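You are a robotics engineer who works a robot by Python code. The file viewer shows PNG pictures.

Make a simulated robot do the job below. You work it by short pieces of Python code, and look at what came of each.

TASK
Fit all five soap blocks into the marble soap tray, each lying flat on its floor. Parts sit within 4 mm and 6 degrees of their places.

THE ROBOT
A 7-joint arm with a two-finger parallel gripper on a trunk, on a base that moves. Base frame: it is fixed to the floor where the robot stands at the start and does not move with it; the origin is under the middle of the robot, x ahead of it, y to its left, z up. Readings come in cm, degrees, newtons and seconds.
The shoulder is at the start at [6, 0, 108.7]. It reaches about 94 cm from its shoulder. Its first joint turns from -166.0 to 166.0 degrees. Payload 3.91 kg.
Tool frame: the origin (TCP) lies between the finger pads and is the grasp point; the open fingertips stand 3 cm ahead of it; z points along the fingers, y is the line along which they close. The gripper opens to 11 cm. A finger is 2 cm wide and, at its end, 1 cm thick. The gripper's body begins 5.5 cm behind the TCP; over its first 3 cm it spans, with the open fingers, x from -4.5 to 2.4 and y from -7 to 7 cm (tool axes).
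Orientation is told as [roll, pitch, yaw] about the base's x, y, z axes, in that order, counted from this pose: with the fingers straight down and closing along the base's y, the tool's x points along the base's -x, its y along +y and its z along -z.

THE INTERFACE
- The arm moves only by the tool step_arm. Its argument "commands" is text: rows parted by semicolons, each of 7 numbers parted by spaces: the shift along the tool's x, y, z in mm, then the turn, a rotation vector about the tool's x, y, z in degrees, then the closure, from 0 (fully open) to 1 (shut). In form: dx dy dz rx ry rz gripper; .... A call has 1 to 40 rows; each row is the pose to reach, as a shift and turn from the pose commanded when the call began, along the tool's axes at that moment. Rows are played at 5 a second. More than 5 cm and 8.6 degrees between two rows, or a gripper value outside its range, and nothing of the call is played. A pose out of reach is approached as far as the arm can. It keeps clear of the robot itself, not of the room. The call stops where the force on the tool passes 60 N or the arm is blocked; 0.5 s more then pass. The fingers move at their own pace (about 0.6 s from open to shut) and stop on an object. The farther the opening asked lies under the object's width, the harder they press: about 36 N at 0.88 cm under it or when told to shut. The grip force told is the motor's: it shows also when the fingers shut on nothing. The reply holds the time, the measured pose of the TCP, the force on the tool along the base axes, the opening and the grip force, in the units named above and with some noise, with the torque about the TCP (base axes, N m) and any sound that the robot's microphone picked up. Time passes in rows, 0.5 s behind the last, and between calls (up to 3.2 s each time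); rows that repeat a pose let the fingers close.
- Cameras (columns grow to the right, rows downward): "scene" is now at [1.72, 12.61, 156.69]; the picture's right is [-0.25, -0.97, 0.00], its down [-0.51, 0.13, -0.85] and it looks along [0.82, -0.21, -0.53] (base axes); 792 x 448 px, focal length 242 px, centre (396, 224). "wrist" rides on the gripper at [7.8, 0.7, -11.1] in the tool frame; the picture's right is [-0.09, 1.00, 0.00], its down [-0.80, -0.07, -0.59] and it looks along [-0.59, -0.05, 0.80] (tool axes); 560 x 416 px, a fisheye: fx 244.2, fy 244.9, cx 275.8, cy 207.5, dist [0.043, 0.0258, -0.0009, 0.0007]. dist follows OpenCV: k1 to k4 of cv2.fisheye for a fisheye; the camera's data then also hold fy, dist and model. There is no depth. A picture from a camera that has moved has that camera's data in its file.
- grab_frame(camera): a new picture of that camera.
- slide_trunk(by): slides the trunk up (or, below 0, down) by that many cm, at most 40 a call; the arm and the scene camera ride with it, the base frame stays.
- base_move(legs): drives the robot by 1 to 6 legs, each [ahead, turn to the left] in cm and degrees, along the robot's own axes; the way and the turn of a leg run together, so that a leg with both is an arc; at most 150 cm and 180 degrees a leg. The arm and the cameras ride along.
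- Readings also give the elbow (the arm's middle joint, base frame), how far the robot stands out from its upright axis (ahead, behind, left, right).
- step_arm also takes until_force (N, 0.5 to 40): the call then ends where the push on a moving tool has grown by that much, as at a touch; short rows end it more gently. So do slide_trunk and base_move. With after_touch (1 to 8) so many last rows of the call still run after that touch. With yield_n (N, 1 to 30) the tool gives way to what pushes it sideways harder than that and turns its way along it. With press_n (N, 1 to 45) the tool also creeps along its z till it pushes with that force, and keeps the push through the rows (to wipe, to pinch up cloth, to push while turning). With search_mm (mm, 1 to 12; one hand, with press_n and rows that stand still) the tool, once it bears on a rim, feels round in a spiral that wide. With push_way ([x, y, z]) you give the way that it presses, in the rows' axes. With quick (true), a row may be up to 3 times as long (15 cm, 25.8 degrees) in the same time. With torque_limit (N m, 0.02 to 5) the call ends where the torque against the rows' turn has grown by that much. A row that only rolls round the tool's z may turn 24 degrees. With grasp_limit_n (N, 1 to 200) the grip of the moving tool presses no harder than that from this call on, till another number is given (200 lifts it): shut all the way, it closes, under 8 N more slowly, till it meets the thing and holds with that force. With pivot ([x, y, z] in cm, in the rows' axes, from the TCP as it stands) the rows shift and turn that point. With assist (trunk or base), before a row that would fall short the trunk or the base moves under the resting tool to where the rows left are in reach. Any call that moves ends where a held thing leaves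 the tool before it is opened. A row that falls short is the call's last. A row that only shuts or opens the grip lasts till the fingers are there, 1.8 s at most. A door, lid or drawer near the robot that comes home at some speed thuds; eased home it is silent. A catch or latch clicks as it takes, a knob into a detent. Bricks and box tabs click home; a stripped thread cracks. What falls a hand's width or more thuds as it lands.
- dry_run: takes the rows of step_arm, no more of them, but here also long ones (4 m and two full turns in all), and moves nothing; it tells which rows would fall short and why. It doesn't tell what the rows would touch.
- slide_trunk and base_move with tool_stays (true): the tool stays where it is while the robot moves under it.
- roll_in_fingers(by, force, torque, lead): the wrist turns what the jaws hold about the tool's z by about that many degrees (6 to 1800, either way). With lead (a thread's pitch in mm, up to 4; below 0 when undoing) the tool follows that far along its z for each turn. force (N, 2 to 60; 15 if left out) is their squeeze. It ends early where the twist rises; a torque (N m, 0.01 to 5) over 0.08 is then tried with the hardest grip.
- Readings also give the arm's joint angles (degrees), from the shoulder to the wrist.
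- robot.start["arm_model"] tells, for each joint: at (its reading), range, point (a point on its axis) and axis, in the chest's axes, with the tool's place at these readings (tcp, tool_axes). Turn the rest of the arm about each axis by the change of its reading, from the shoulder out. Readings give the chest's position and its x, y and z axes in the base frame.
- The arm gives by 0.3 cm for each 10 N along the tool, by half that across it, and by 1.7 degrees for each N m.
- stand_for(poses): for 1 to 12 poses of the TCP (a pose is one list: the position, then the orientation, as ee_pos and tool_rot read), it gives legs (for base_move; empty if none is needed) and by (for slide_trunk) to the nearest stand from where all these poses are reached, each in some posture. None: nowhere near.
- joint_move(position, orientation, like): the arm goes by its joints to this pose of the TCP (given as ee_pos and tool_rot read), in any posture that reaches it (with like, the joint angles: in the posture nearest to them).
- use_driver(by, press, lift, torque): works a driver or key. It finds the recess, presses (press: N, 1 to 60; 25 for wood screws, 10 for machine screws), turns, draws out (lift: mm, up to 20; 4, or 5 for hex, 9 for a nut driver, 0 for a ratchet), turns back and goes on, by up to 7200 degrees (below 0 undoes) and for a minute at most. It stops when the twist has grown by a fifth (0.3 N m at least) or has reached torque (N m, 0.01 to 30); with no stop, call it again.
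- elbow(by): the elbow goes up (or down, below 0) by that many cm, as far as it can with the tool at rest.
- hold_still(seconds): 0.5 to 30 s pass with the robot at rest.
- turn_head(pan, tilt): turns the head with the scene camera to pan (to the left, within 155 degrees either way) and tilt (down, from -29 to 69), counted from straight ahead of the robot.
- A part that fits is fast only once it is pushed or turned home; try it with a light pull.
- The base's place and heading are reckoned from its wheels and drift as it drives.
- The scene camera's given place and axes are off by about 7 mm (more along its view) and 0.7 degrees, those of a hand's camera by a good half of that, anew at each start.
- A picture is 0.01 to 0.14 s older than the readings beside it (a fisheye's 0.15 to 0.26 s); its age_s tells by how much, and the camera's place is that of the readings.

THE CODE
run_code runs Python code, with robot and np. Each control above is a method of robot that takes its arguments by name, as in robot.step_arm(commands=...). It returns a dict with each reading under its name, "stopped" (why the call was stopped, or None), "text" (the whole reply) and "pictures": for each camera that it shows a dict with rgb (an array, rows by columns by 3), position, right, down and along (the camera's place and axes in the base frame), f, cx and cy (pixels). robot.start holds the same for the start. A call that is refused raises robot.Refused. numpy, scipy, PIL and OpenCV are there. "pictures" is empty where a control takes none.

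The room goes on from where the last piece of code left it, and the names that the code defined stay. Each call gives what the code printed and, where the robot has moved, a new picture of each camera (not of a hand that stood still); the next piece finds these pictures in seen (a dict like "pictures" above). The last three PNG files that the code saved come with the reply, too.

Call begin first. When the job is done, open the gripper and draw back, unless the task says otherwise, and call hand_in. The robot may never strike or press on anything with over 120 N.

Request:
begin()

```text
The code runs in /workdir/runs/start0.
clock: 0.0
ee_pos: [26.43, -23.25, 117.66]
tool_rot: [0.0, 0.1, 0.0]
wrist_force: [1.1, 0.6, 0.2]
torque: [0.02, -0.01, -0.01]
finger_gap: 11.01
gripper_force: 0.0
joint angles: [1.1, -14.5, -39.8, 121.0, -9.8, 70.6, -36.7]
elbow: [-0.45, -2.35, 146.01]
trunk travel left (down, up): [-53.2, 7.8]
robot x, y, heading: [-0.04, 0.21, 0.0]
stands out: [31.8, 25.0, 25.8, 30.2]
chest position: [-0.04, -0.01, 108.7]
chest axes: [[1.0, 0.0, 0.0], [0.0, 1.0, 0.0], [0.0, 0.0, 1.0]]
head pan, tilt: [-14.3, 31.7]
at 0 s; pictures: scene, wrist
```

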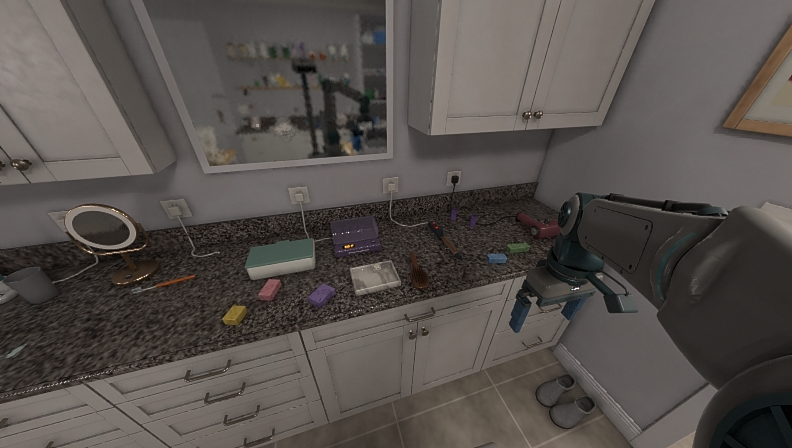

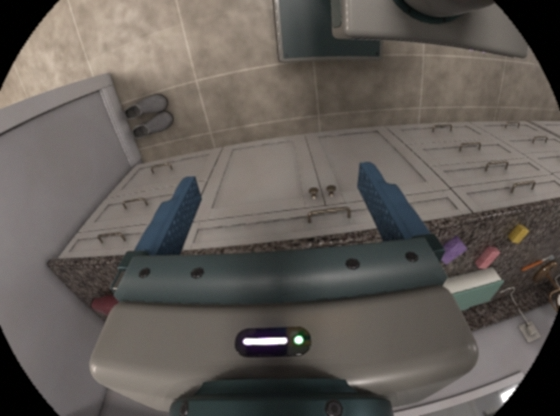

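```python
from PIL import Image
import cv2
s=robot.start
for k,v in s.items():
    if k!='pictures': print(k,':',v)
for c,p in s['pictures'].items():
    print(c,{k:v for k,v in p.items() if k!='rgb'})
im=s['pictures']['scene']['rgb']
Image.fromarray(im[190:350,200:580]).resize((1520,640),Image.LANCZOS).save('a.png')
```

```text
stopped : None
text : clock: 0.0
ee_pos: [26.43, -23.25, 117.66]
tool_rot: [0.0, 0.1, 0.0]
wrist_force: [1.1, 0.6, 0.2]
torque: [0.02, -0.01, -0.01]
finger_gap: 11.01
gripper_force: 0.0
joint angles: [1.1, -14.5, -39.8, 121.0, -9.8, 70.6, -36.7]
elbow: [-0.45, -2.35, 146.01]
trunk travel left (down, up): [-53.2, 7.8]
robot x, y, heading: [-0.04, 0.21, 0.0]
stands out: [31.8, 25.0, 25.8, 30.2]
chest position: [-0.04, -0.01, 108.7]
chest axes: [[1.0, 0.0, 0.0], [0.0, 1.0, 0.0], [0.0, 0.0, 1.0]]
head pan, tilt: [-14.3, 31.7]
clock : 0.0
ee_pos : [26.43, -23.25, 117.66]
tool_rot : [0.0, 0.1, 0.0]
wrist_force : [1.1, 0.6, 0.2]
torque : [0.02, -0.01, -0.01]
finger_gap : 11.01
gripper_force : 0.0
joint angles : [1.1, -14.5, -39.8, 121.0, -9.8, 70.6, -36.7]
elbow : [-0.45, -2.35, 146.01]
trunk travel left (down, up) : [-53.2, 7.8]
robot x, y, heading : [-0.04, 0.21, 0.0]
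stands out : [31.8, 25.0, 25.8, 30.2]
chest position : [-0.04, -0.01, 108.7]
chest axes : [[1.0, 0.0, 0.0], [0.0, 1.0, 0.0], [0.0, 0.0, 1.0]]
head pan, tilt : [-14.3, 31.7]
arm_model : {'at': [1.09, -14.51, -39.76, 120.96, -9.78, 70.56, -36.65], 'range': [[-164.0, 164.0], [-84.0, 118.0], [-147.0, 147.0], [2.0, 147.0], [-164.0, 164.0], [-115.0, 115.0], [-172.0, 172.0]], 'point': [[6.0, 0.0, -15.99], [6.0, 0.0, 0.01], [3.15, 0.05, 11.04], [-0.75, -2.29, 37.52], [8.34, -9.85, 37.31], [26.34, -23.25, 29.38], [26.34, -23.25, 22.38]], 'axis': [[0.0, 0.0, -1.0], [0.0189, 0.9998, 0.0], [-0.2504, 0.0047, 0.9681], [0.6336, 0.7569, 0.1602], [0.7565, -0.5629, -0.3329], [0.5969, 0.8023, 0.0], [0.0, 0.0, -1.0]], 'slides': [False, False, False, False, False, False, False], 'tcp': [26.34, -23.25, 8.88], 'tool_axes': [[-1.0, -0.0001, 0.0], [-0.0001, 1.0, 0.0], [0.0, 0.0, -1.0]]}
scene {'position': array([  1.72,  12.61, 156.69]), 'right': array([-0.247, -0.969,  0.   ]), 'down': array([-0.5092,  0.1298, -0.8508]), 'along': array([ 0.8245, -0.2101, -0.5255]), 'f': 242.3, 'cx': 396.0, 'cy': 224.0, 'age_s': 0.078}
wrist {'position': array([ 18.5 , -22.69, 129.01]), 'right': array([ 8.86e-02,  9.96e-01, -8.00e-04]), 'down': array([ 0.8013, -0.0708,  0.5941]), 'along': array([ 0.5917, -0.0532, -0.8044]), 'f': 244.2, 'cx': 275.8, 'cy': 207.5, 'fy': 244.9, 'dist': array([ 0.043 ,  0.0258, -0.0009,  0.0007]), 'model': 'fisheye', 'age_s': 0.17}
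at 0 s; pictures: a.png
```

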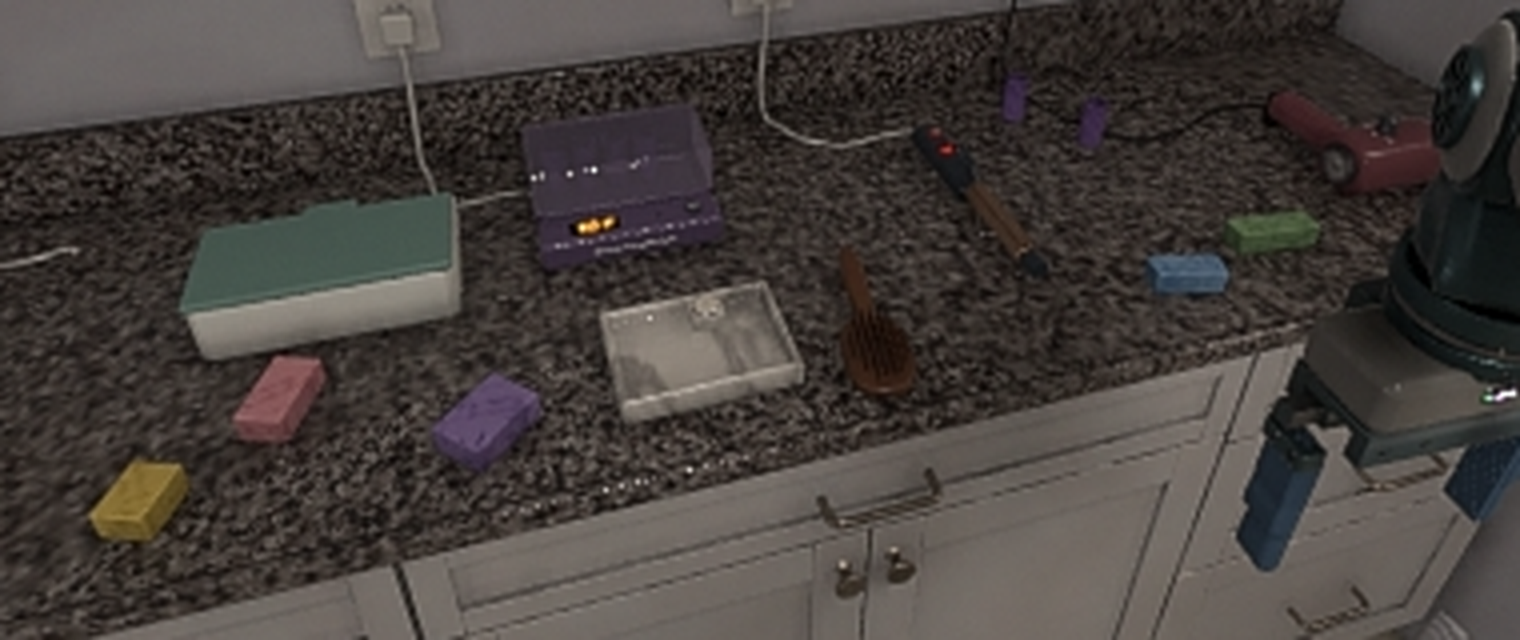

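```python
from scipy.spatial.transform import Rotation as Rot
def ray(p,u,v):
    if p.get('model')=='fisheye':
        K=np.array([[p['f'],0,p['cx']],[0,p['fy'],p['cy']],[0,0,1]])
        xd=(u-p['cx'])/p['f']; yd=(v-p['cy'])/p['fy']
        td=np.hypot(xd,yd); k=p['dist']; t=td
        for i in range(20):
            f=t*(1+k[0]*t**2+k[1]*t**4+k[2]*t**6+k[3]*t**8)-td
            df=1+3*k[0]*t**2+5*k[1]*t**4+7*k[2]*t**6+9*k[3]*t**8
            t-=f/df
        d=np.array([np.sin(t)*xd/max(td,1e-9),np.sin(t)*yd/max(td,1e-9),np.cos(t)])
    else:
        d=np.array([(u-p['cx'])/p['f'],(v-p['cy'])/p['f'],1.])
    w=d[0]*np.array(p['right'])+d[1]*np.array(p['down'])+d[2]*np.array(p['along'])
    return w/np.linalg.norm(w)
def onz(p,u,v,z):
    d=ray(p,u,v); o=np.array(p['position']); return o+d*(z-o[2])/d[2]
def proj(p,X):
    X=np.asarray(X,float); D=X-np.array(p['position'])
    x=D@np.array(p['right']); y=D@np.array(p['down']); z=D@np.array(p['along'])
    if p.get('model')=='fisheye':
        r=np.hypot(x,y); t=np.arctan2(r,z); k=p['dist']
        td=t*(1+k[0]*t**2+k[1]*t**4+k[2]*t**6+k[3]*t**8)
        r=np.maximum(r,1e-9)
        return np.stack([p['f']*td*x/r+p['cx'],p['fy']*td*y/r+p['cy']],-1)
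    return np.stack([p['f']*x/z+p['cx'],p['f']*y/z+p['cy']],-1)
def tri(obs):
    A=np.zeros((3,3)); b=np.zeros(3)
    for p,u,v in obs:
        d=ray(p,u,v); M=np.eye(3)-np.outer(d,d); A+=M; b+=M@np.array(p['position'])
    X=np.linalg.solve(A,b)
    return X,[np.round(proj(p,X)-[u,v],1) for p,u,v in obs]
S0=s['pictures']['scene']; W0=s['pictures']['wrist']
for n,a,b in [('purple',(322,294),(453,249)),('pink',(270,289),(488,257)),('yellow',(235,314),(519,234)),('knob',(412,334),(331,191))]:
    print(n,tri([(S0,*a),(W0,*b)]))
for z in (85,90):
  for n,a in [('tray',(375,278)),('blue',(497,258)),('green',(518,247)),('edge',(300,330)),('edge2',(510,276)),('purple',(322,294)),('pink',(270,289)),('yellow',(235,314))]:
    print(z,n,onz(S0,*a,z).round(1))
```

```text
purple (array([67.20582107, 23.43212871, 89.13795559]), [array([-0.1,  0.9]), array([-0.1,  1.1])])
pink (array([74.87621232, 42.23384873, 88.64058323]), [array([-0.1,  1. ]), array([-0.1,  1.1])])
yellow (array([66.0504458 , 51.56913468, 88.5417855 ]), [array([-0.1,  1. ]), array([-0.1,  0.9])])
knob (array([60.14908901, -9.07247219, 65.1072718 ]), [array([-0.2, -1. ]), array([-0. , -1.3])])
85 tray [75.1  2.9 85. ]
85 blue [ 74.  -53.6  85. ]
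85 green [ 78.8 -68.5  85. ]
85 edge [57.6 31.  85. ]
85 edge2 [ 62.4 -52.   85. ]
85 purple [71.7 24.1 85. ]
85 pink [79.4 43.9 85. ]
85 yellow [69.8 53.7 85. ]
90 tray [70.   3.5 90. ]
90 blue [ 68.9 -49.   90. ]
90 green [ 73.4 -62.8  90. ]
90 edge [53.7 29.7 90. ]
90 edge2 [ 58.1 -47.5  90. ]
90 purple [66.8 23.3 90. ]
90 pink [73.9 41.7 90. ]
90 yellow [65.1 50.8 90. ]
at 0 s; pictures: none, as the robot has not moved
```

```python
R0=np.diag([-1.,1,-1])
def rot2R(r): return Rot.from_euler('xyz',r,degrees=True).as_matrix()@R0
def R2rot(R): return Rot.from_matrix(R@R0.T).as_euler('xyz',degrees=True)
def brief(r):
    print({k:r.get(k) for k in ['stopped','ee_pos','tool_rot','wrist_force','torque','finger_gap','gripper_force','joint angles','elbow','robot x, y, heading']})
r=robot.base_move(legs=[[20,0]]); print(r['text'])
r=robot.turn_head(pan=-10,tilt=50); print(r['text'])
```

```text
clock: 1.9
ee_pos: [46.26, -23.07, 117.62]
tool_rot: [0.0, 0.1, -0.1]
wrist_force: [0.3, -0.7, -0.9]
torque: [0.01, 0.01, 0.02]
finger_gap: 11.01
gripper_force: 0.0
joint angles: [1.1, -14.5, -39.8, 121.0, -9.8, 70.6, -36.7]
elbow: [19.45, -2.19, 146.09]
trunk travel left (down, up): [-53.2, 7.8]
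robot x, y, heading: [20.04, 0.18, -0.2]
stands out: [31.8, 25.0, 25.8, 30.2]
chest position: [20.18, 0.04, 108.72]
chest axes: [[1.0, -0.0012, -0.0003], [0.0012, 1.0, 0.0], [0.0003, 0.0, 1.0]]
head pan, tilt: [-14.3, 31.7]
clock: 3.1
ee_pos: [46.24, -23.07, 117.63]
tool_rot: [0.0, 0.1, -0.1]
wrist_force: [0.3, -0.5, -0.2]
torque: [0.01, -0.01, -0.01]
finger_gap: 11.01
gripper_force: 0.2
joint angles: [1.1, -14.5, -39.8, 121.0, -9.8, 70.6, -36.7]
elbow: [19.45, -2.19, 146.09]
trunk travel left (down, up): [-53.2, 7.8]
robot x, y, heading: [20.05, 0.18, -0.2]
stands out: [31.8, 25.0, 25.8, 30.2]
chest position: [20.15, 0.04, 108.72]
chest axes: [[1.0, -0.0012, 0.0], [0.0012, 1.0, 0.0], [0.0, 0.0, 1.0]]
head pan, tilt: [-9.9, 50.0]
at 3 s; pictures: scene, wrist
```

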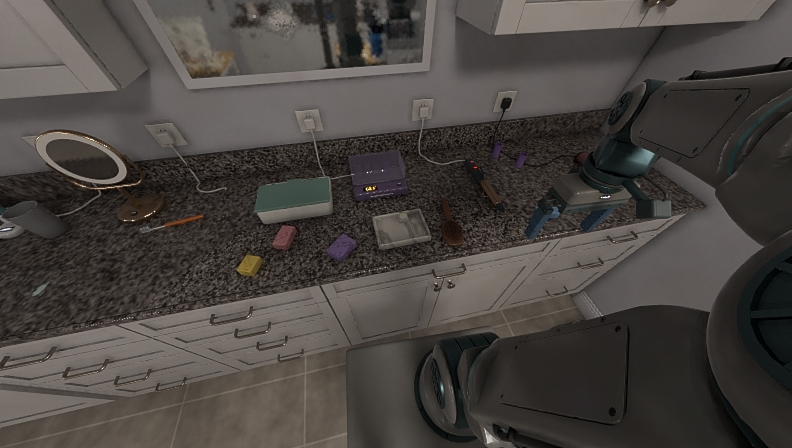

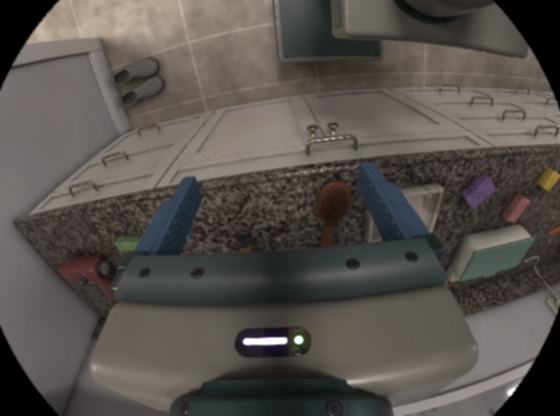

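```python
S1=seen['scene']; W1=seen['wrist']
print('cab',tri([(S0,430,135),(S1,497,32)]))
print('cab left',tri([(S0,157,175),(S1,122,89)]))
print('socket',tri([(S0,391,184),(S1,423,109)]))
last=r
class St: pass
st=St(); st.p=np.array(r['ee_pos'],float); st.R=rot2R([0,0,-0.1]); st.g=0.0; st.last=r
def sync(r=None):
    r=r or st.last
    st.p=np.array(r['ee_pos'],float); st.R=rot2R(r['tool_rot'])
def rows_to(p,R,g,step=3.0,astep=6.0,hold=0,p0=None,Rs=None):
    p0=st.p if p0 is None else p0; Rs=st.R if Rs is None else Rs
    d=Rs.T@(np.array(p,float)-p0); rv=Rot.from_matrix(Rs.T@R).as_rotvec(degrees=True)
    n=int(max(1,np.ceil(np.linalg.norm(d)/step),np.ceil(np.linalg.norm(rv)/astep)))
    rows=[list(d*10*i/n)+list(rv*i/n)+[g] for i in range(1,n+1)]
    rows+= [rows[-1]]*hold
    return rows
def fmt(rows): return '; '.join(' '.join('%.3f'%x for x in r) for r in rows)
def move(p=None,rot=None,g=None,step=3.0,astep=6.0,hold=0,R=None,verbose=True,**kw):
    p=st.p.copy() if p is None else np.array(p,float)
    if R is None: R=st.R if rot is None else rot2R(rot)
    g=st.g if g is None else g
    rows=rows_to(p,R,g,step,astep,hold)
    assert len(rows)<=40,len(rows)
    r=robot.step_arm(commands=fmt(rows),**kw)
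    st.last=r; st.g=g
    if r['stopped']: sync(r)
    else: st.p=p; st.R=R
    if verbose: brief(r)
    err=np.array(r['ee_pos'])-p
    if np.linalg.norm(err)>0.3 and not r['stopped']: print('ERR',err.round(2)); print(r['text'])
    return r
def dry(p,rot=None,R=None):
    if R is None: R=rot2R(rot)
    r=robot.dry_run(commands=fmt(rows_to(p,R,st.g,step=5,astep=8)))
    print(r['text'])
dry([76,3,108],[0,0,0])
```

```text
cab (array([ 82.29190143, -19.83823329, 139.6194965 ]), [array([ 0. , -1.5]), array([-0.6,  2.8])])
cab left (array([102.76441469,  74.71327162, 126.57480722]), [array([-0.6, -1. ]), array([1.3, 1.5])])
socket (array([111.54708377, -12.89982125, 110.51578557]), [array([ 0.1, -0.2]), array([-0.2,  0.3])])
every row is in reach
at 3 s; pictures: scene, wrist
```

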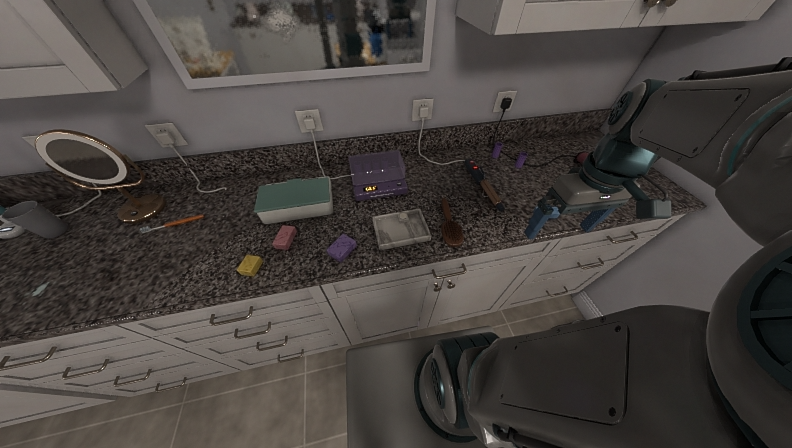

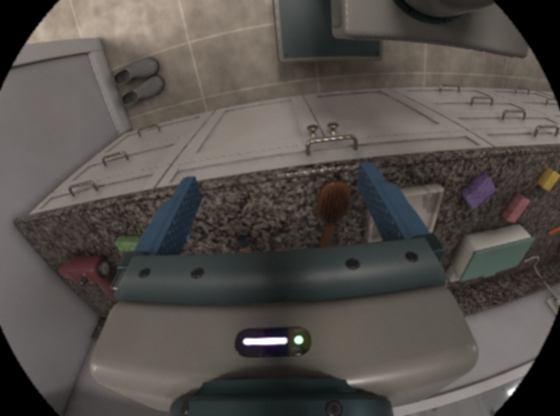

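```python
move([55,-5,110],[0,0,0])
r=move([73,3,102],[0,0,0],hold=2)
```

```text
{'stopped': None, 'ee_pos': [55.03, -5.08, 109.86], 'tool_rot': [-0.1, 0.2, -0.1], 'wrist_force': [-0.5, -0.2, -0.4], 'torque': [-0.02, -0.02, -0.04], 'finger_gap': 11.01, 'gripper_force': 0.0, 'joint angles': [-8.7, -8.5, -17.0, 132.3, -3.1, 56.0, -6.3], 'elbow': [24.19, -1.3, 146.52], 'robot x, y, heading': [20.04, 0.18, -0.2]}
{'stopped': None, 'ee_pos': [73.12, 2.71, 102.14], 'tool_rot': [0.0, 0.2, -0.1], 'wrist_force': [0.5, -0.4, 0.2], 'torque': [0.0, -0.03, 0.02], 'finger_gap': 11.01, 'gripper_force': 0.0, 'joint angles': [-12.5, 23.0, -11.3, 107.8, 5.7, 49.9, -1.7], 'elbow': [44.07, 3.48, 142.16], 'robot x, y, heading': [20.04, 0.18, -0.2]}
ERR [ 0.12 -0.29  0.14]
clock: 7.1
ee_pos: [73.12, 2.71, 102.14]
tool_rot: [0.0, 0.2, -0.1]
wrist_force: [0.5, -0.4, 0.2]
mean force: [0.68, 0.07, -0.1]
torque: [0.0, -0.03, 0.02]
finger_gap: 11.01
gripper_force: 0.0
joint angles: [-12.5, 23.0, -11.3, 107.8, 5.7, 49.9, -1.7]
elbow: [44.07, 3.48, 142.16]
joints allow a turn about the tool's z of: [220.0, -230.0]
trunk travel left (down, up): [-53.2, 7.8]
robot x, y, heading: [20.04, 0.18, -0.2]
stands out: [57.8, 25.0, 25.8, 25.8]
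chest position: [19.98, 0.03, 108.69]
chest axes: [[1.0, -0.0012, 0.0003], [0.0012, 1.0, 0.0001], [-0.0003, -0.0001, 1.0]]
head pan, tilt: [-9.9, 50.0]
at 7 s; pictures: scene, wrist
```

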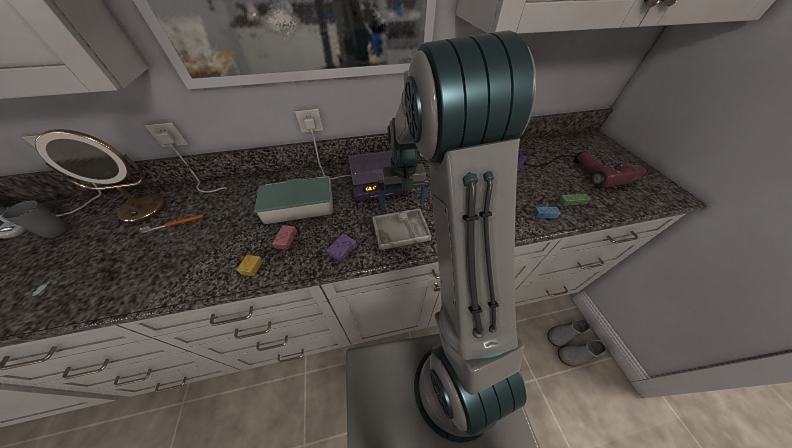

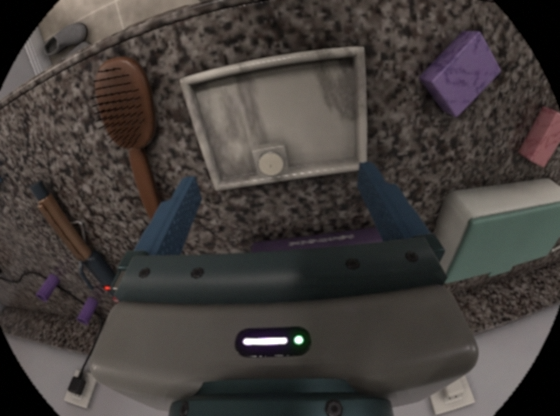

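```python
from PIL import ImageDraw
views={}
def snap(name,n=1):
    ims=[]
    for i in range(n):
        r=robot.grab_frame(camera='wrist'); ims.append(r['pictures']['wrist'])
    p=dict(ims[-1]); p['rgb']=np.mean([i['rgb'].astype(float) for i in ims],0)
    for k in ['position','right','down','along']:
        p[k]=np.mean([i[k] for i in ims],0)
    p['r']={k:v for k,v in r.items() if k!='pictures'}
    p['cmd']=(st.p.copy(),st.R.copy())
    views[name]=p; return p
def ortho(p,cx,cy,z,w=24,h=18,s=40,grid=True,gain=1.3):
    # picture: up = +x, left = +y
    W=int(w*s);H=int(h*s)
    ys=cy-(np.arange(W)-W/2+0.5)/s; xs=cx-(np.arange(H)-H/2+0.5)/s
    X=np.stack(list(np.meshgrid(xs,ys,indexing='ij'))+[np.full((H,W),z)],-1)
    uv=proj(p,X).astype(np.float32)
    im=cv2.remap(np.asarray(p['rgb'],np.float32),uv[...,0],uv[...,1],cv2.INTER_CUBIC)
    im=Image.fromarray(np.clip(im*gain,0,255).astype(np.uint8))
    if grid:
        d=ImageDraw.Draw(im)
        for x in range(int(np.ceil(xs[-1])),int(xs[0])+1):
            v=(cx-x)*s+H/2-0.5; d.line([(0,v),(8,v)],fill=(255,255,0)); d.text((10,v-5),str(x),fill=(255,255,0))
        for y in range(int(np.ceil(ys[-1])),int(ys[0])+1):
            u=(cy-y)*s+W/2-0.5; d.line([(u,0),(u,8)],fill=(255,255,0)); d.text((u-5,10),str(y),fill=(255,255,0))
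    return im
def zoom(p,u0,v0,u1,v1,k=5,gain=1.3):
    a=np.clip(np.asarray(p['rgb'],float)*gain,0,255).astype(np.uint8)
    return Image.fromarray(a[v0:v1,u0:u1]).resize(((u1-u0)*k,(v1-v0)*k),Image.BICUBIC)
p=snap('t0',3)
print({k:v for k,v in p.items() if k not in('rgb',)})
zoom(p,160,30,390,210,6).save('a.png')
for i in range(5):
    r=robot.hold_still(seconds=0.5); print(r['ee_pos'],r['tool_rot'])
```

```text
{'position': array([ 65.26,   3.47, 113.38]), 'right': array([8.800e-02, 9.961e-01, 4.000e-04]), 'down': array([ 0.8012, -0.071 ,  0.5942]), 'along': array([ 0.5919, -0.0519, -0.8044]), 'f': 244.2, 'cx': 275.8, 'cy': 207.5, 'fy': 244.9, 'dist': array([ 0.043 ,  0.0258, -0.0009,  0.0007]), 'model': 'fisheye', 'age_s': 0.182, 'r': {'stopped': None, 'text': 'taken', 'taken': ''}, 'cmd': (array([ 73.,   3., 102.]), array([[-1.,  0.,  0.],
       [ 0.,  1.,  0.],
       [ 0.,  0., -1.]]))}
[73.14, 2.7, 102.14] [0.0, 0.1, -0.1]
[73.13, 2.69, 102.14] [0.0, 0.1, -0.1]
[73.13, 2.69, 102.14] [0.0, 0.1, -0.1]
[73.13, 2.69, 102.14] [0.0, 0.1, -0.1]
[73.13, 2.69, 102.14] [0.0, 0.1, -0.1]
at 10 s; pictures: scene, wrist, a.png
```

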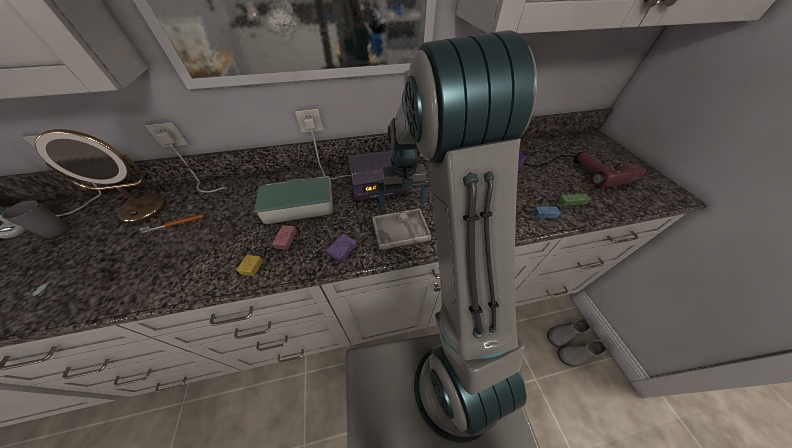

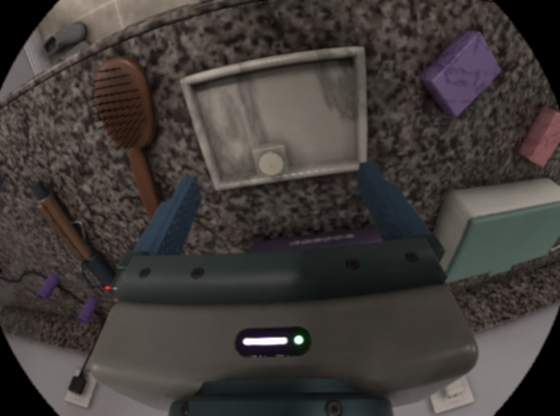

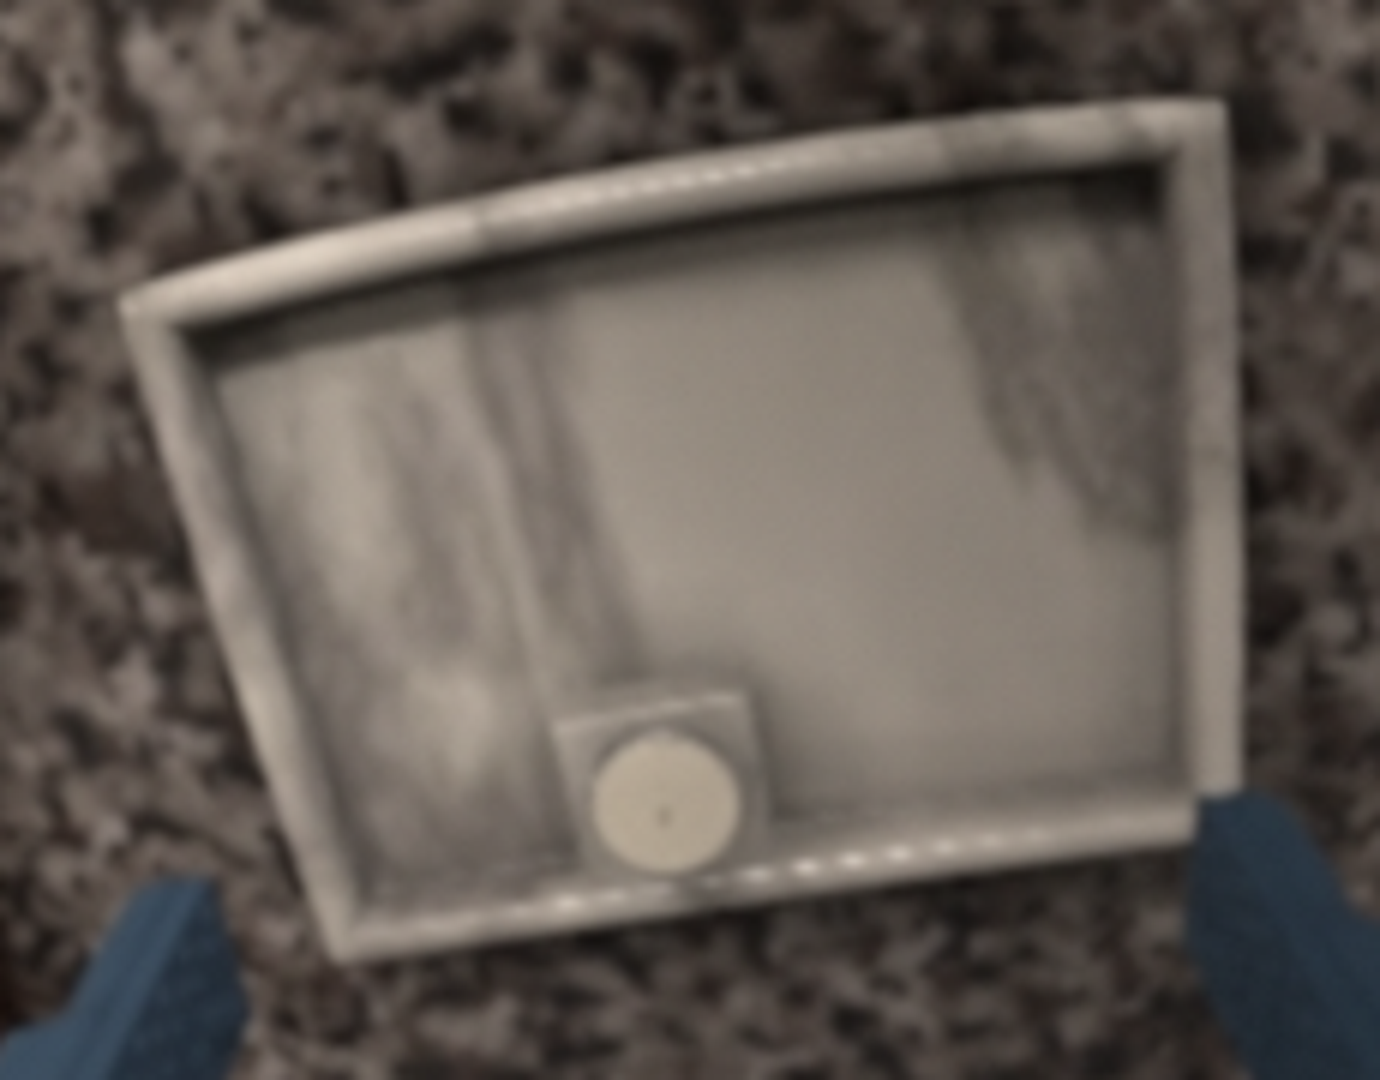

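```python
def goto(p,rot=None,R=None,fix=True,**kw):
    r=move(p,rot,R=R,verbose=False,hold=1,**kw) 
    return r
import io,contextlib
def qmove(*a,**k):
    with contextlib.redirect_stdout(io.StringIO()):
        r=move(*a,**k)
    if r['stopped']: print('STOPPED',r['text'])
    return r
for n,p_,ro in [('t1',[76,3,98],[0,0,0]),('t2',[72,-3,99],[0,0,0]),('t3',[72,9,99],[0,0,0]),('t4',[72,7,100],[0,0,45]),('t5',[70,7,99],[0,0,90]),('t6',[72,0,100],[0,0,-45]),('t7',[70,-1,99],[0,0,-90]),('t8',[76,3,100],[0,-20,0]),('t9',[72,3,107],[0,0,0])]:
    r=qmove(p_,ro,hold=2,astep=8); p=snap(n,3); p['rd']=r
    print(n,r['ee_pos'],r['tool_rot'],r['joint angles'],r['wrist_force'])
ims=[np.clip(views['t%d'%i]['rgb']*1.3,0,255).astype(np.uint8) for i in range(1,10)]
Image.fromarray(np.vstack([np.hstack(ims[i*3:i*3+3]) for i in range(3)])).save('a.png')
```

```text
t1 [76.06, 2.81, 98.14] [0.0, 0.1, -0.1] [-11.3, 30.1, -10.4, 103.6, 7.1, 47.0, -2.6] [0.1, -0.1, -0.3]
t2 [72.27, -3.07, 99.05] [0.0, 0.1, 0.0] [-5.3, 24.6, -11.3, 111.3, 6.8, 44.7, -9.8] [0.0, -0.2, -0.1]
t3 [71.97, 8.86, 98.89] [0.0, 0.1, -0.1] [-19.8, 25.3, -10.9, 110.1, 6.4, 45.2, 5.4] [0.8, -0.6, -0.2]
t4 [72.11, 6.86, 99.96] [-0.1, 0.0, 45.2] [-9.0, 23.5, -0.7, 110.3, 0.3, 46.1, -37.0] [0.1, 0.4, 0.2]
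t5 [70.16, 6.83, 99.08] [-0.1, 0.1, 90.2] [-0.9, 22.4, 9.7, 114.6, -5.5, 43.2, -76.5] [0.7, 0.0, 0.1]
t6 [72.09, -0.3, 99.91] [0.0, -0.1, -45.0] [-17.7, 24.6, -22.1, 111.1, 12.5, 46.5, 33.7] [0.5, -0.1, 1.0]
t7 [70.19, -1.08, 98.95] [0.1, 0.0, -90.0] [-25.1, 24.9, -32.3, 115.5, 18.7, 44.5, 71.7] [0.1, -1.0, 0.0]
t8 [76.29, 2.83, 100.07] [0.0, -20.1, 0.2] [-9.4, 21.0, -6.7, 117.4, 3.8, 21.7, -0.1] [-0.6, 0.8, -0.1]
t9 [72.24, 3.03, 106.91] [0.0, -0.2, 0.2] [-9.6, 17.5, -7.2, 106.5, 2.7, 55.9, 1.0] [-0.5, -0.6, 0.2]
at 27 s; pictures: scene, wrist, a.png
```

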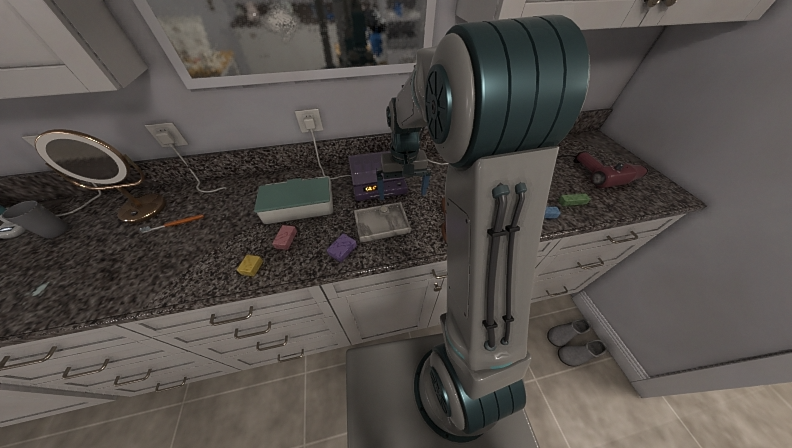

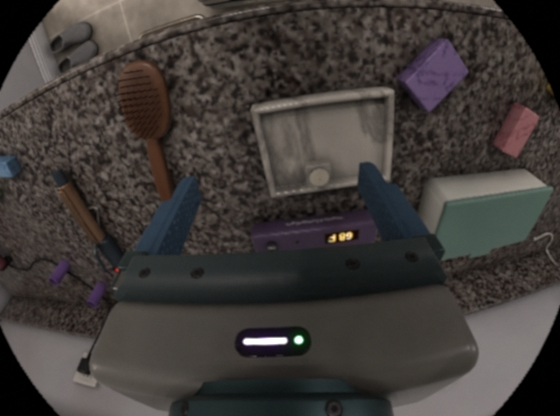

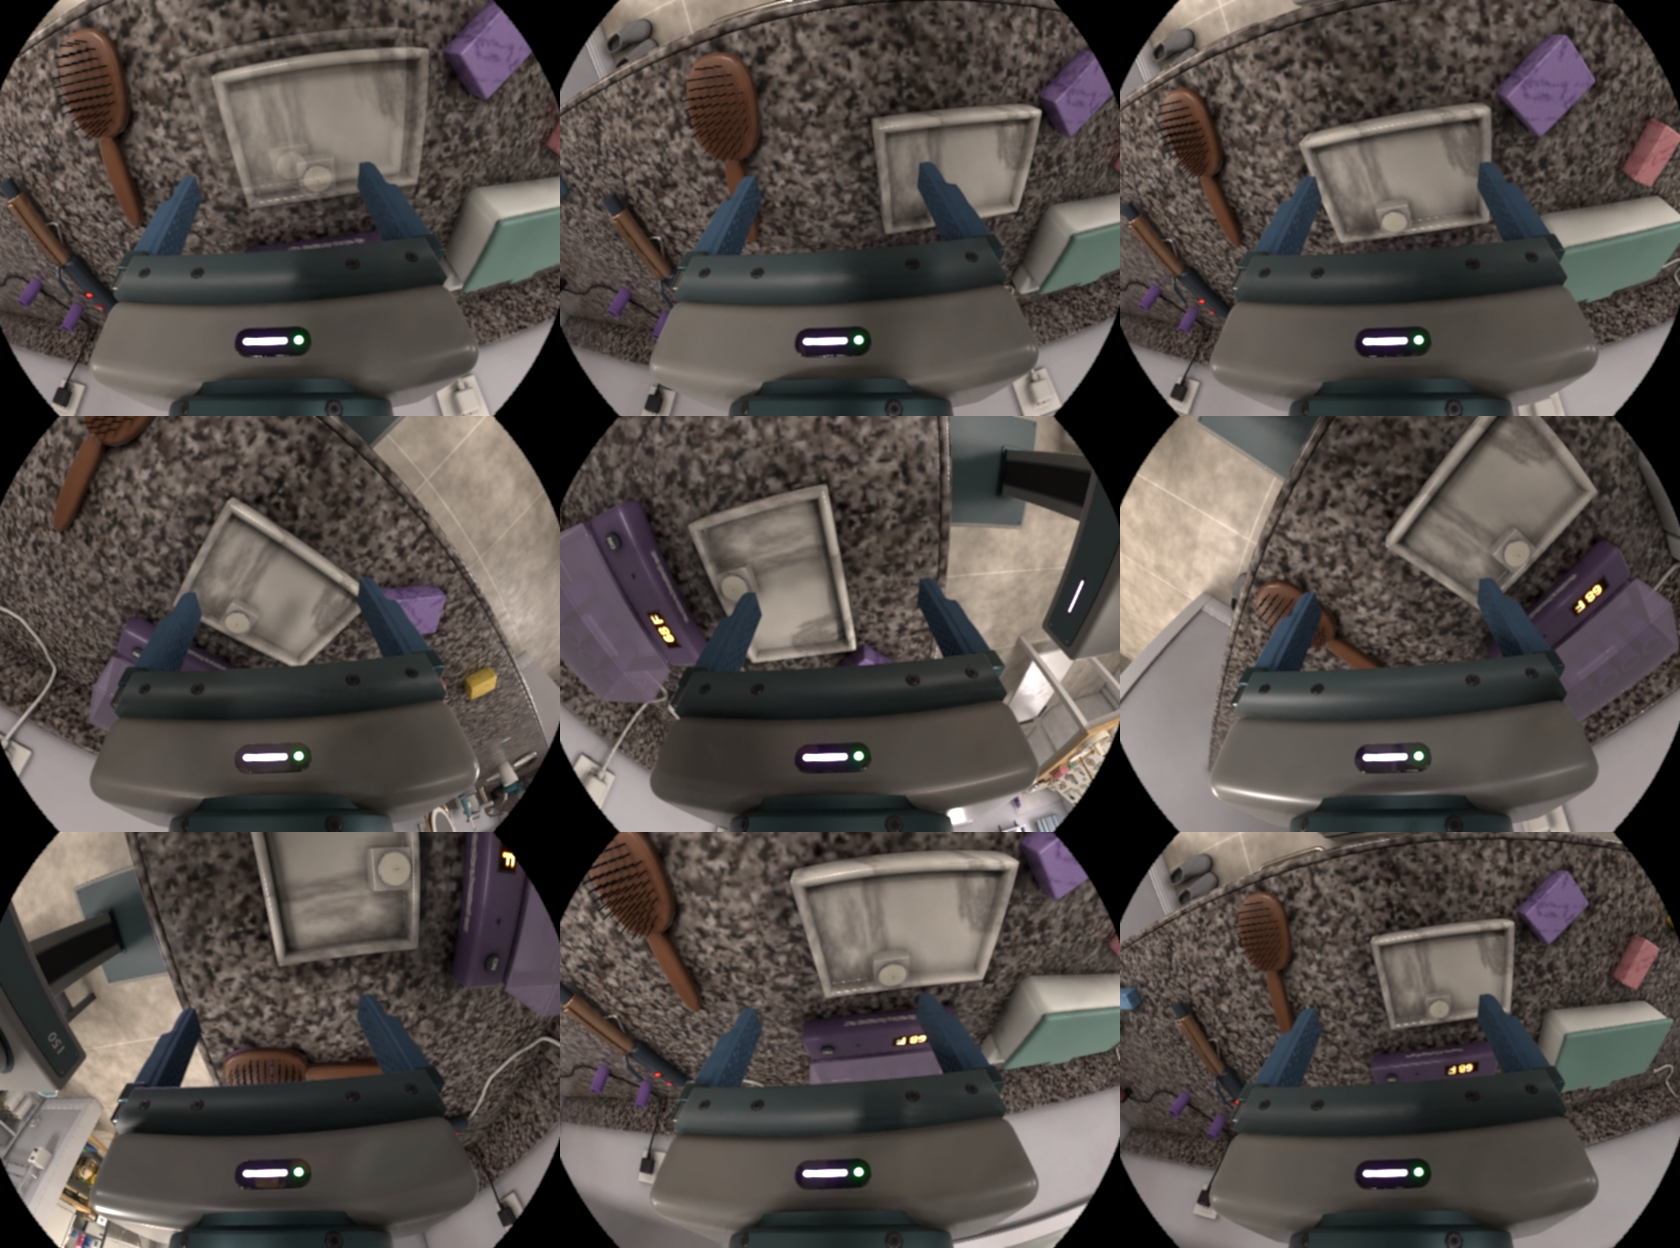

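```python
p=snap('t10',3)
ims=[np.array(ortho(views[n],73,7,89.5,w=32,h=24,s=16)) for n in ['t0','t1','t2','t3','t4','t5','t6','t8','t10']]
Image.fromarray(np.vstack([np.hstack(ims[i*3:i*3+3]) for i in range(3)])).save('a.png')
```

```text
at 27 s; pictures: a.png
```

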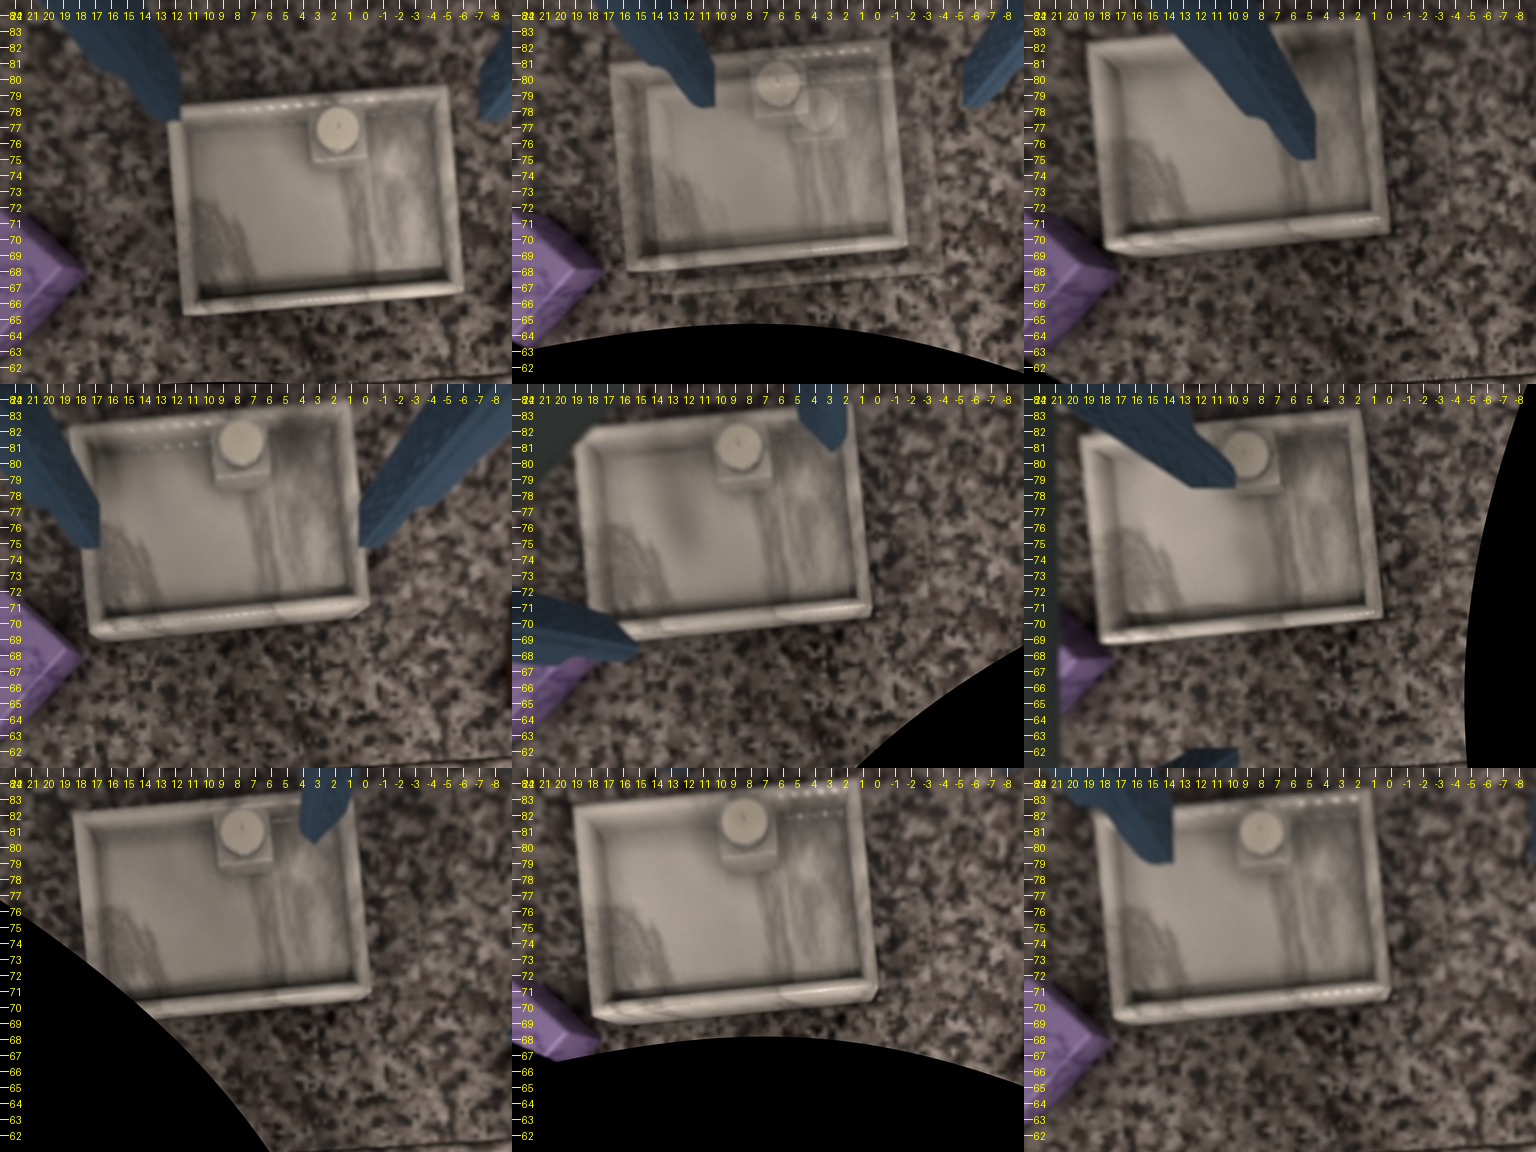

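```python
from scipy.optimize import least_squares
def rays(p,uv):
    uv=np.asarray(uv,float)
    xd=(uv[...,0]-p['cx'])/p['f']; yd=(uv[...,1]-p['cy'])/p['fy']
    td=np.hypot(xd,yd); k=p['dist']; t=td.copy()
    for i in range(8):
        f=t*(1+k[0]*t**2+k[1]*t**4+k[2]*t**6+k[3]*t**8)-td
        df=1+3*k[0]*t**2+5*k[1]*t**4+7*k[2]*t**6+9*k[3]*t**8
        t=t-f/df
    td=np.maximum(td,1e-9)
    d=np.stack([np.sin(t)*xd/td,np.sin(t)*yd/td,np.cos(t)],-1)
    return d@np.stack([p['right'],p['down'],p['along']])
def onzs(p,uv,z):
    d=rays(p,uv); o=np.array(p['position']); return o+d*((z-o[2])/d[...,2])[...,None]
def cal(p,c):
    q=dict(p); C=np.stack([p['right'],p['down'],p['along']],1)
    U,_,Vt=np.linalg.svd(C); C=U@Vt
    C2=C@Rot.from_rotvec(np.radians(c[:3])).as_matrix()
    q['position']=np.array(p['position'])+C@np.array(c[3:6]); q['right'],q['down'],q['along']=C2.T
    return q
gm=np.ones((416,560),np.uint8)
cv2.fillPoly(gm,[np.array([[110,250],[135,240],[180,168],[207,170],[205,215],[192,245],[378,232],[352,190],[352,155],[382,155],[440,235],[455,260],[490,416],[80,416]])],0)
yy,xx=np.mgrid[:416,:560]; gm[np.hypot(xx-276,yy-207)>272]=0; gm[:3]=0
def gray_ortho(p,z,x0=58,x1=95,y0=-25,y1=35,s=10):
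    xs=x0+np.arange(int((x1-x0)*s))/s; ys=y0+np.arange(int((y1-y0)*s))/s
    X=np.stack(list(np.meshgrid(xs,ys,indexing='ij'))+[np.full((len(xs),len(ys)),z)],-1)
    uv=proj(p,X).astype(np.float32)
    g=cv2.remap(np.asarray(p['rgb'],np.float32).mean(-1),uv[...,0],uv[...,1],cv2.INTER_CUBIC)
    m=cv2.remap(gm,uv[...,0],uv[...,1],cv2.INTER_NEAREST)
    D=np.linalg.norm(X-p['position'],axis=-1); m[D>38]=0
    return g,m,X
def match(pa,pb,z,hw=14,sr=12,thr=0.85,**k):
    ga,ma,X=gray_ortho(pa,z,**k); gb,mb,_=gray_ortho(pb,z,**k); out=[]
    for i in range(hw+sr,ga.shape[0]-hw-sr,14):
        for j in range(hw+sr,ga.shape[1]-hw-sr,14):
            if ma[i-hw:i+hw+1,j-hw:j+hw+1].min()==0 or mb[i-hw-4:i+hw+5,j-hw-4:j+hw+5].min()==0: continue
            T=ga[i-hw:i+hw+1,j-hw:j+hw+1]
            if T.mean()>85 or (T-cv2.GaussianBlur(T,(0,0),4)).std()<6: continue
            c=cv2.matchTemplate(gb[i-hw-sr:i+hw+sr+1,j-hw-sr:j+hw+sr+1],T,cv2.TM_CCOEFF_NORMED)
            a,b=np.unravel_index(c.argmax(),c.shape)
            if c[a,b]<thr or a in(0,2*sr) or b in (0,2*sr): continue
            da=0.5*(c[a-1,b]-c[a+1,b])/(c[a-1,b]-2*c[a,b]+c[a+1,b]); db=0.5*(c[a,b-1]-c[a,b+1])/(c[a,b-1]-2*c[a,b]+c[a,b+1])
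            Xa=X[i,j]; Xb=Xa+np.array([a-sr+da,b-sr+db,0])/10
            out.append(np.r_[proj(pa,Xa),proj(pb,Xb)])
    return np.array(out)
names=['t%d'%i for i in range(0,10)]
c=np.zeros(6); zc=86.5
for it in range(2):
    M={}
    for i,a in enumerate(names):
        for b in names[i+1:]:
            m=match(cal(views[a],c),cal(views[b],c),zc)
            if len(m)>5: M[a,b]=m
    def res(x):
        P={n:cal(views[n],x[:6]) for n in names}
        return np.concatenate([(onzs(P[a],m[:,:2],x[6])-onzs(P[b],m[:,2:],x[6]))[:,:2].ravel() for (a,b),m in M.items()])
    sol=least_squares(res,np.r_[c,zc],loss='soft_l1',f_scale=0.03)
    c=sol.x[:6]; zc=sol.x[6]; rr=res(sol.x)
    print(len(M),len(rr),sol.x.round(3),np.median(abs(rr)),np.percentile(abs(rr),90))
P={n:cal(views[n],c) for n in names}
for (a,b),m in M.items():
    if a in('t0','t2'): print(a,b,len(m),np.median((onzs(P[a],m[:,:2],zc)-onzs(P[b],m[:,2:],zc))[:,:2],0).round(3))
```

```text
45 9364 [-0.201  0.164  0.21  -0.133 -0.348 -0.346 88.094] 0.05562116287684393 0.18404916711930902
45 9846 [-0.198  0.181  0.149 -0.117 -0.361 -0.364 88.193] 0.06697695083315836 0.26308214304613076
t0 t1 110 [0.124 0.033]
t0 t2 135 [-0.002  0.012]
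t0 t3 120 [-0.023  0.045]
t0 t4 44 [-0.011  0.025]
t0 t5 31 [-0.078  0.097]
t0 t6 55 [-0.119 -0.144]
t0 t7 39 [0.06  0.061]
t0 t8 60 [ 0.05  -0.007]
t0 t9 114 [-0.034  0.064]
t2 t3 168 [ 0.012 -0.074]
t2 t4 156 [-0.009  0.011]
t2 t5 130 [-0.06   0.069]
t2 t6 142 [-0.075 -0.118]
t2 t7 108 [0.069 0.044]
t2 t8 136 [ 0.013 -0.025]
t2 t9 229 [-0.006  0.044]
at 27 s; pictures: none, as the robot has not moved
```

```python
r=qmove([65,2,97],[0,0,0],g=0.6,hold=1); p=snap('t11',2)
r=qmove([65,2,93],[0,0,0],hold=2); brief(r)
r=move([65,2,89],step=0.2,until_force=3); print(r['text'])
r=robot.hold_still(seconds=1); print(r['ee_pos'],r['wrist_force'],r.get('mean force'))
p=snap('touch',2); sync(r)
r=qmove(st.p+[0,0,4],[0,0,0],hold=1); brief(r)
```

```text
{'stopped': None, 'ee_pos': [65.22, 1.89, 92.86], 'tool_rot': [0.0, -0.1, 0.2], 'wrist_force': [-0.3, 0.6, -0.2], 'torque': [-0.01, -0.01, -0.03], 'finger_gap': 4.42, 'gripper_force': 0.0, 'joint angles': [-7.8, 23.6, -5.8, 127.1, 4.9, 29.4, -2.1], 'elbow': [44.53, 2.27, 141.95], 'robot x, y, heading': [20.04, 0.18, -0.2]}
{'stopped': "stopped in row 12: the force on the tool changed by as much as was asked; the commanded pose now lies on the row's line, as far along as the tool got", 'ee_pos': [65.23, 1.97, 91.07], 'tool_rot': [-0.1, -0.1, 0.2], 'wrist_force': [-0.3, -0.9, 0.2], 'torque': [-0.02, 0.01, 0.05], 'finger_gap': 4.42, 'gripper_force': 0.9, 'joint angles': [-7.3, 26.2, -5.3, 127.5, 5.3, 26.3, -2.5], 'elbow': [46.38, 2.48, 141.07], 'robot x, y, heading': [20.04, 0.18, -0.2]}
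clock: 32.1
ee_pos: [65.23, 1.97, 91.07]
tool_rot: [-0.1, -0.1, 0.2]
wrist_force: [-0.3, -0.9, 0.2]
torque: [-0.02, 0.01, 0.05]
finger_gap: 4.42
gripper_force: 0.9
joint angles: [-7.3, 26.2, -5.3, 127.5, 5.3, 26.3, -2.5]
elbow: [46.38, 2.48, 141.07]
joints allow a turn about the tool's z of: [230.0, -230.0]
trunk travel left (down, up): [-53.2, 7.8]
robot x, y, heading: [20.04, 0.18, -0.2]
stands out: [49.8, 25.0, 25.8, 25.8]
chest position: [20.04, 0.07, 108.68]
chest axes: [[1.0, -0.0012, 0.0], [0.0012, 1.0, -0.0001], [0.0, 0.0001, 1.0]]
head pan, tilt: [-9.9, 50.0]
stopped in row 12: the force on the tool changed by as much as was asked; the commanded pose now lies on the row's line, as far along as the tool got
[65.23, 1.98, 91.07] [-1.1, -1.0, -0.1] [0.15, -0.32, 0.18]
{'stopped': None, 'ee_pos': [65.11, 1.99, 95.1], 'tool_rot': [0.0, 0.4, -0.3], 'wrist_force': [0.3, -1.1, 0.4], 'torque': [0.01, 0.02, -0.01], 'finger_gap': 4.42, 'gripper_force': 0.0, 'joint angles': [-8.2, 20.9, -6.2, 126.3, 4.3, 33.3, -1.0], 'elbow': [42.97, 1.98, 142.82], 'robot x, y, heading': [20.05, 0.18, -0.2]}
at 34 s; pictures: scene, wrist
```

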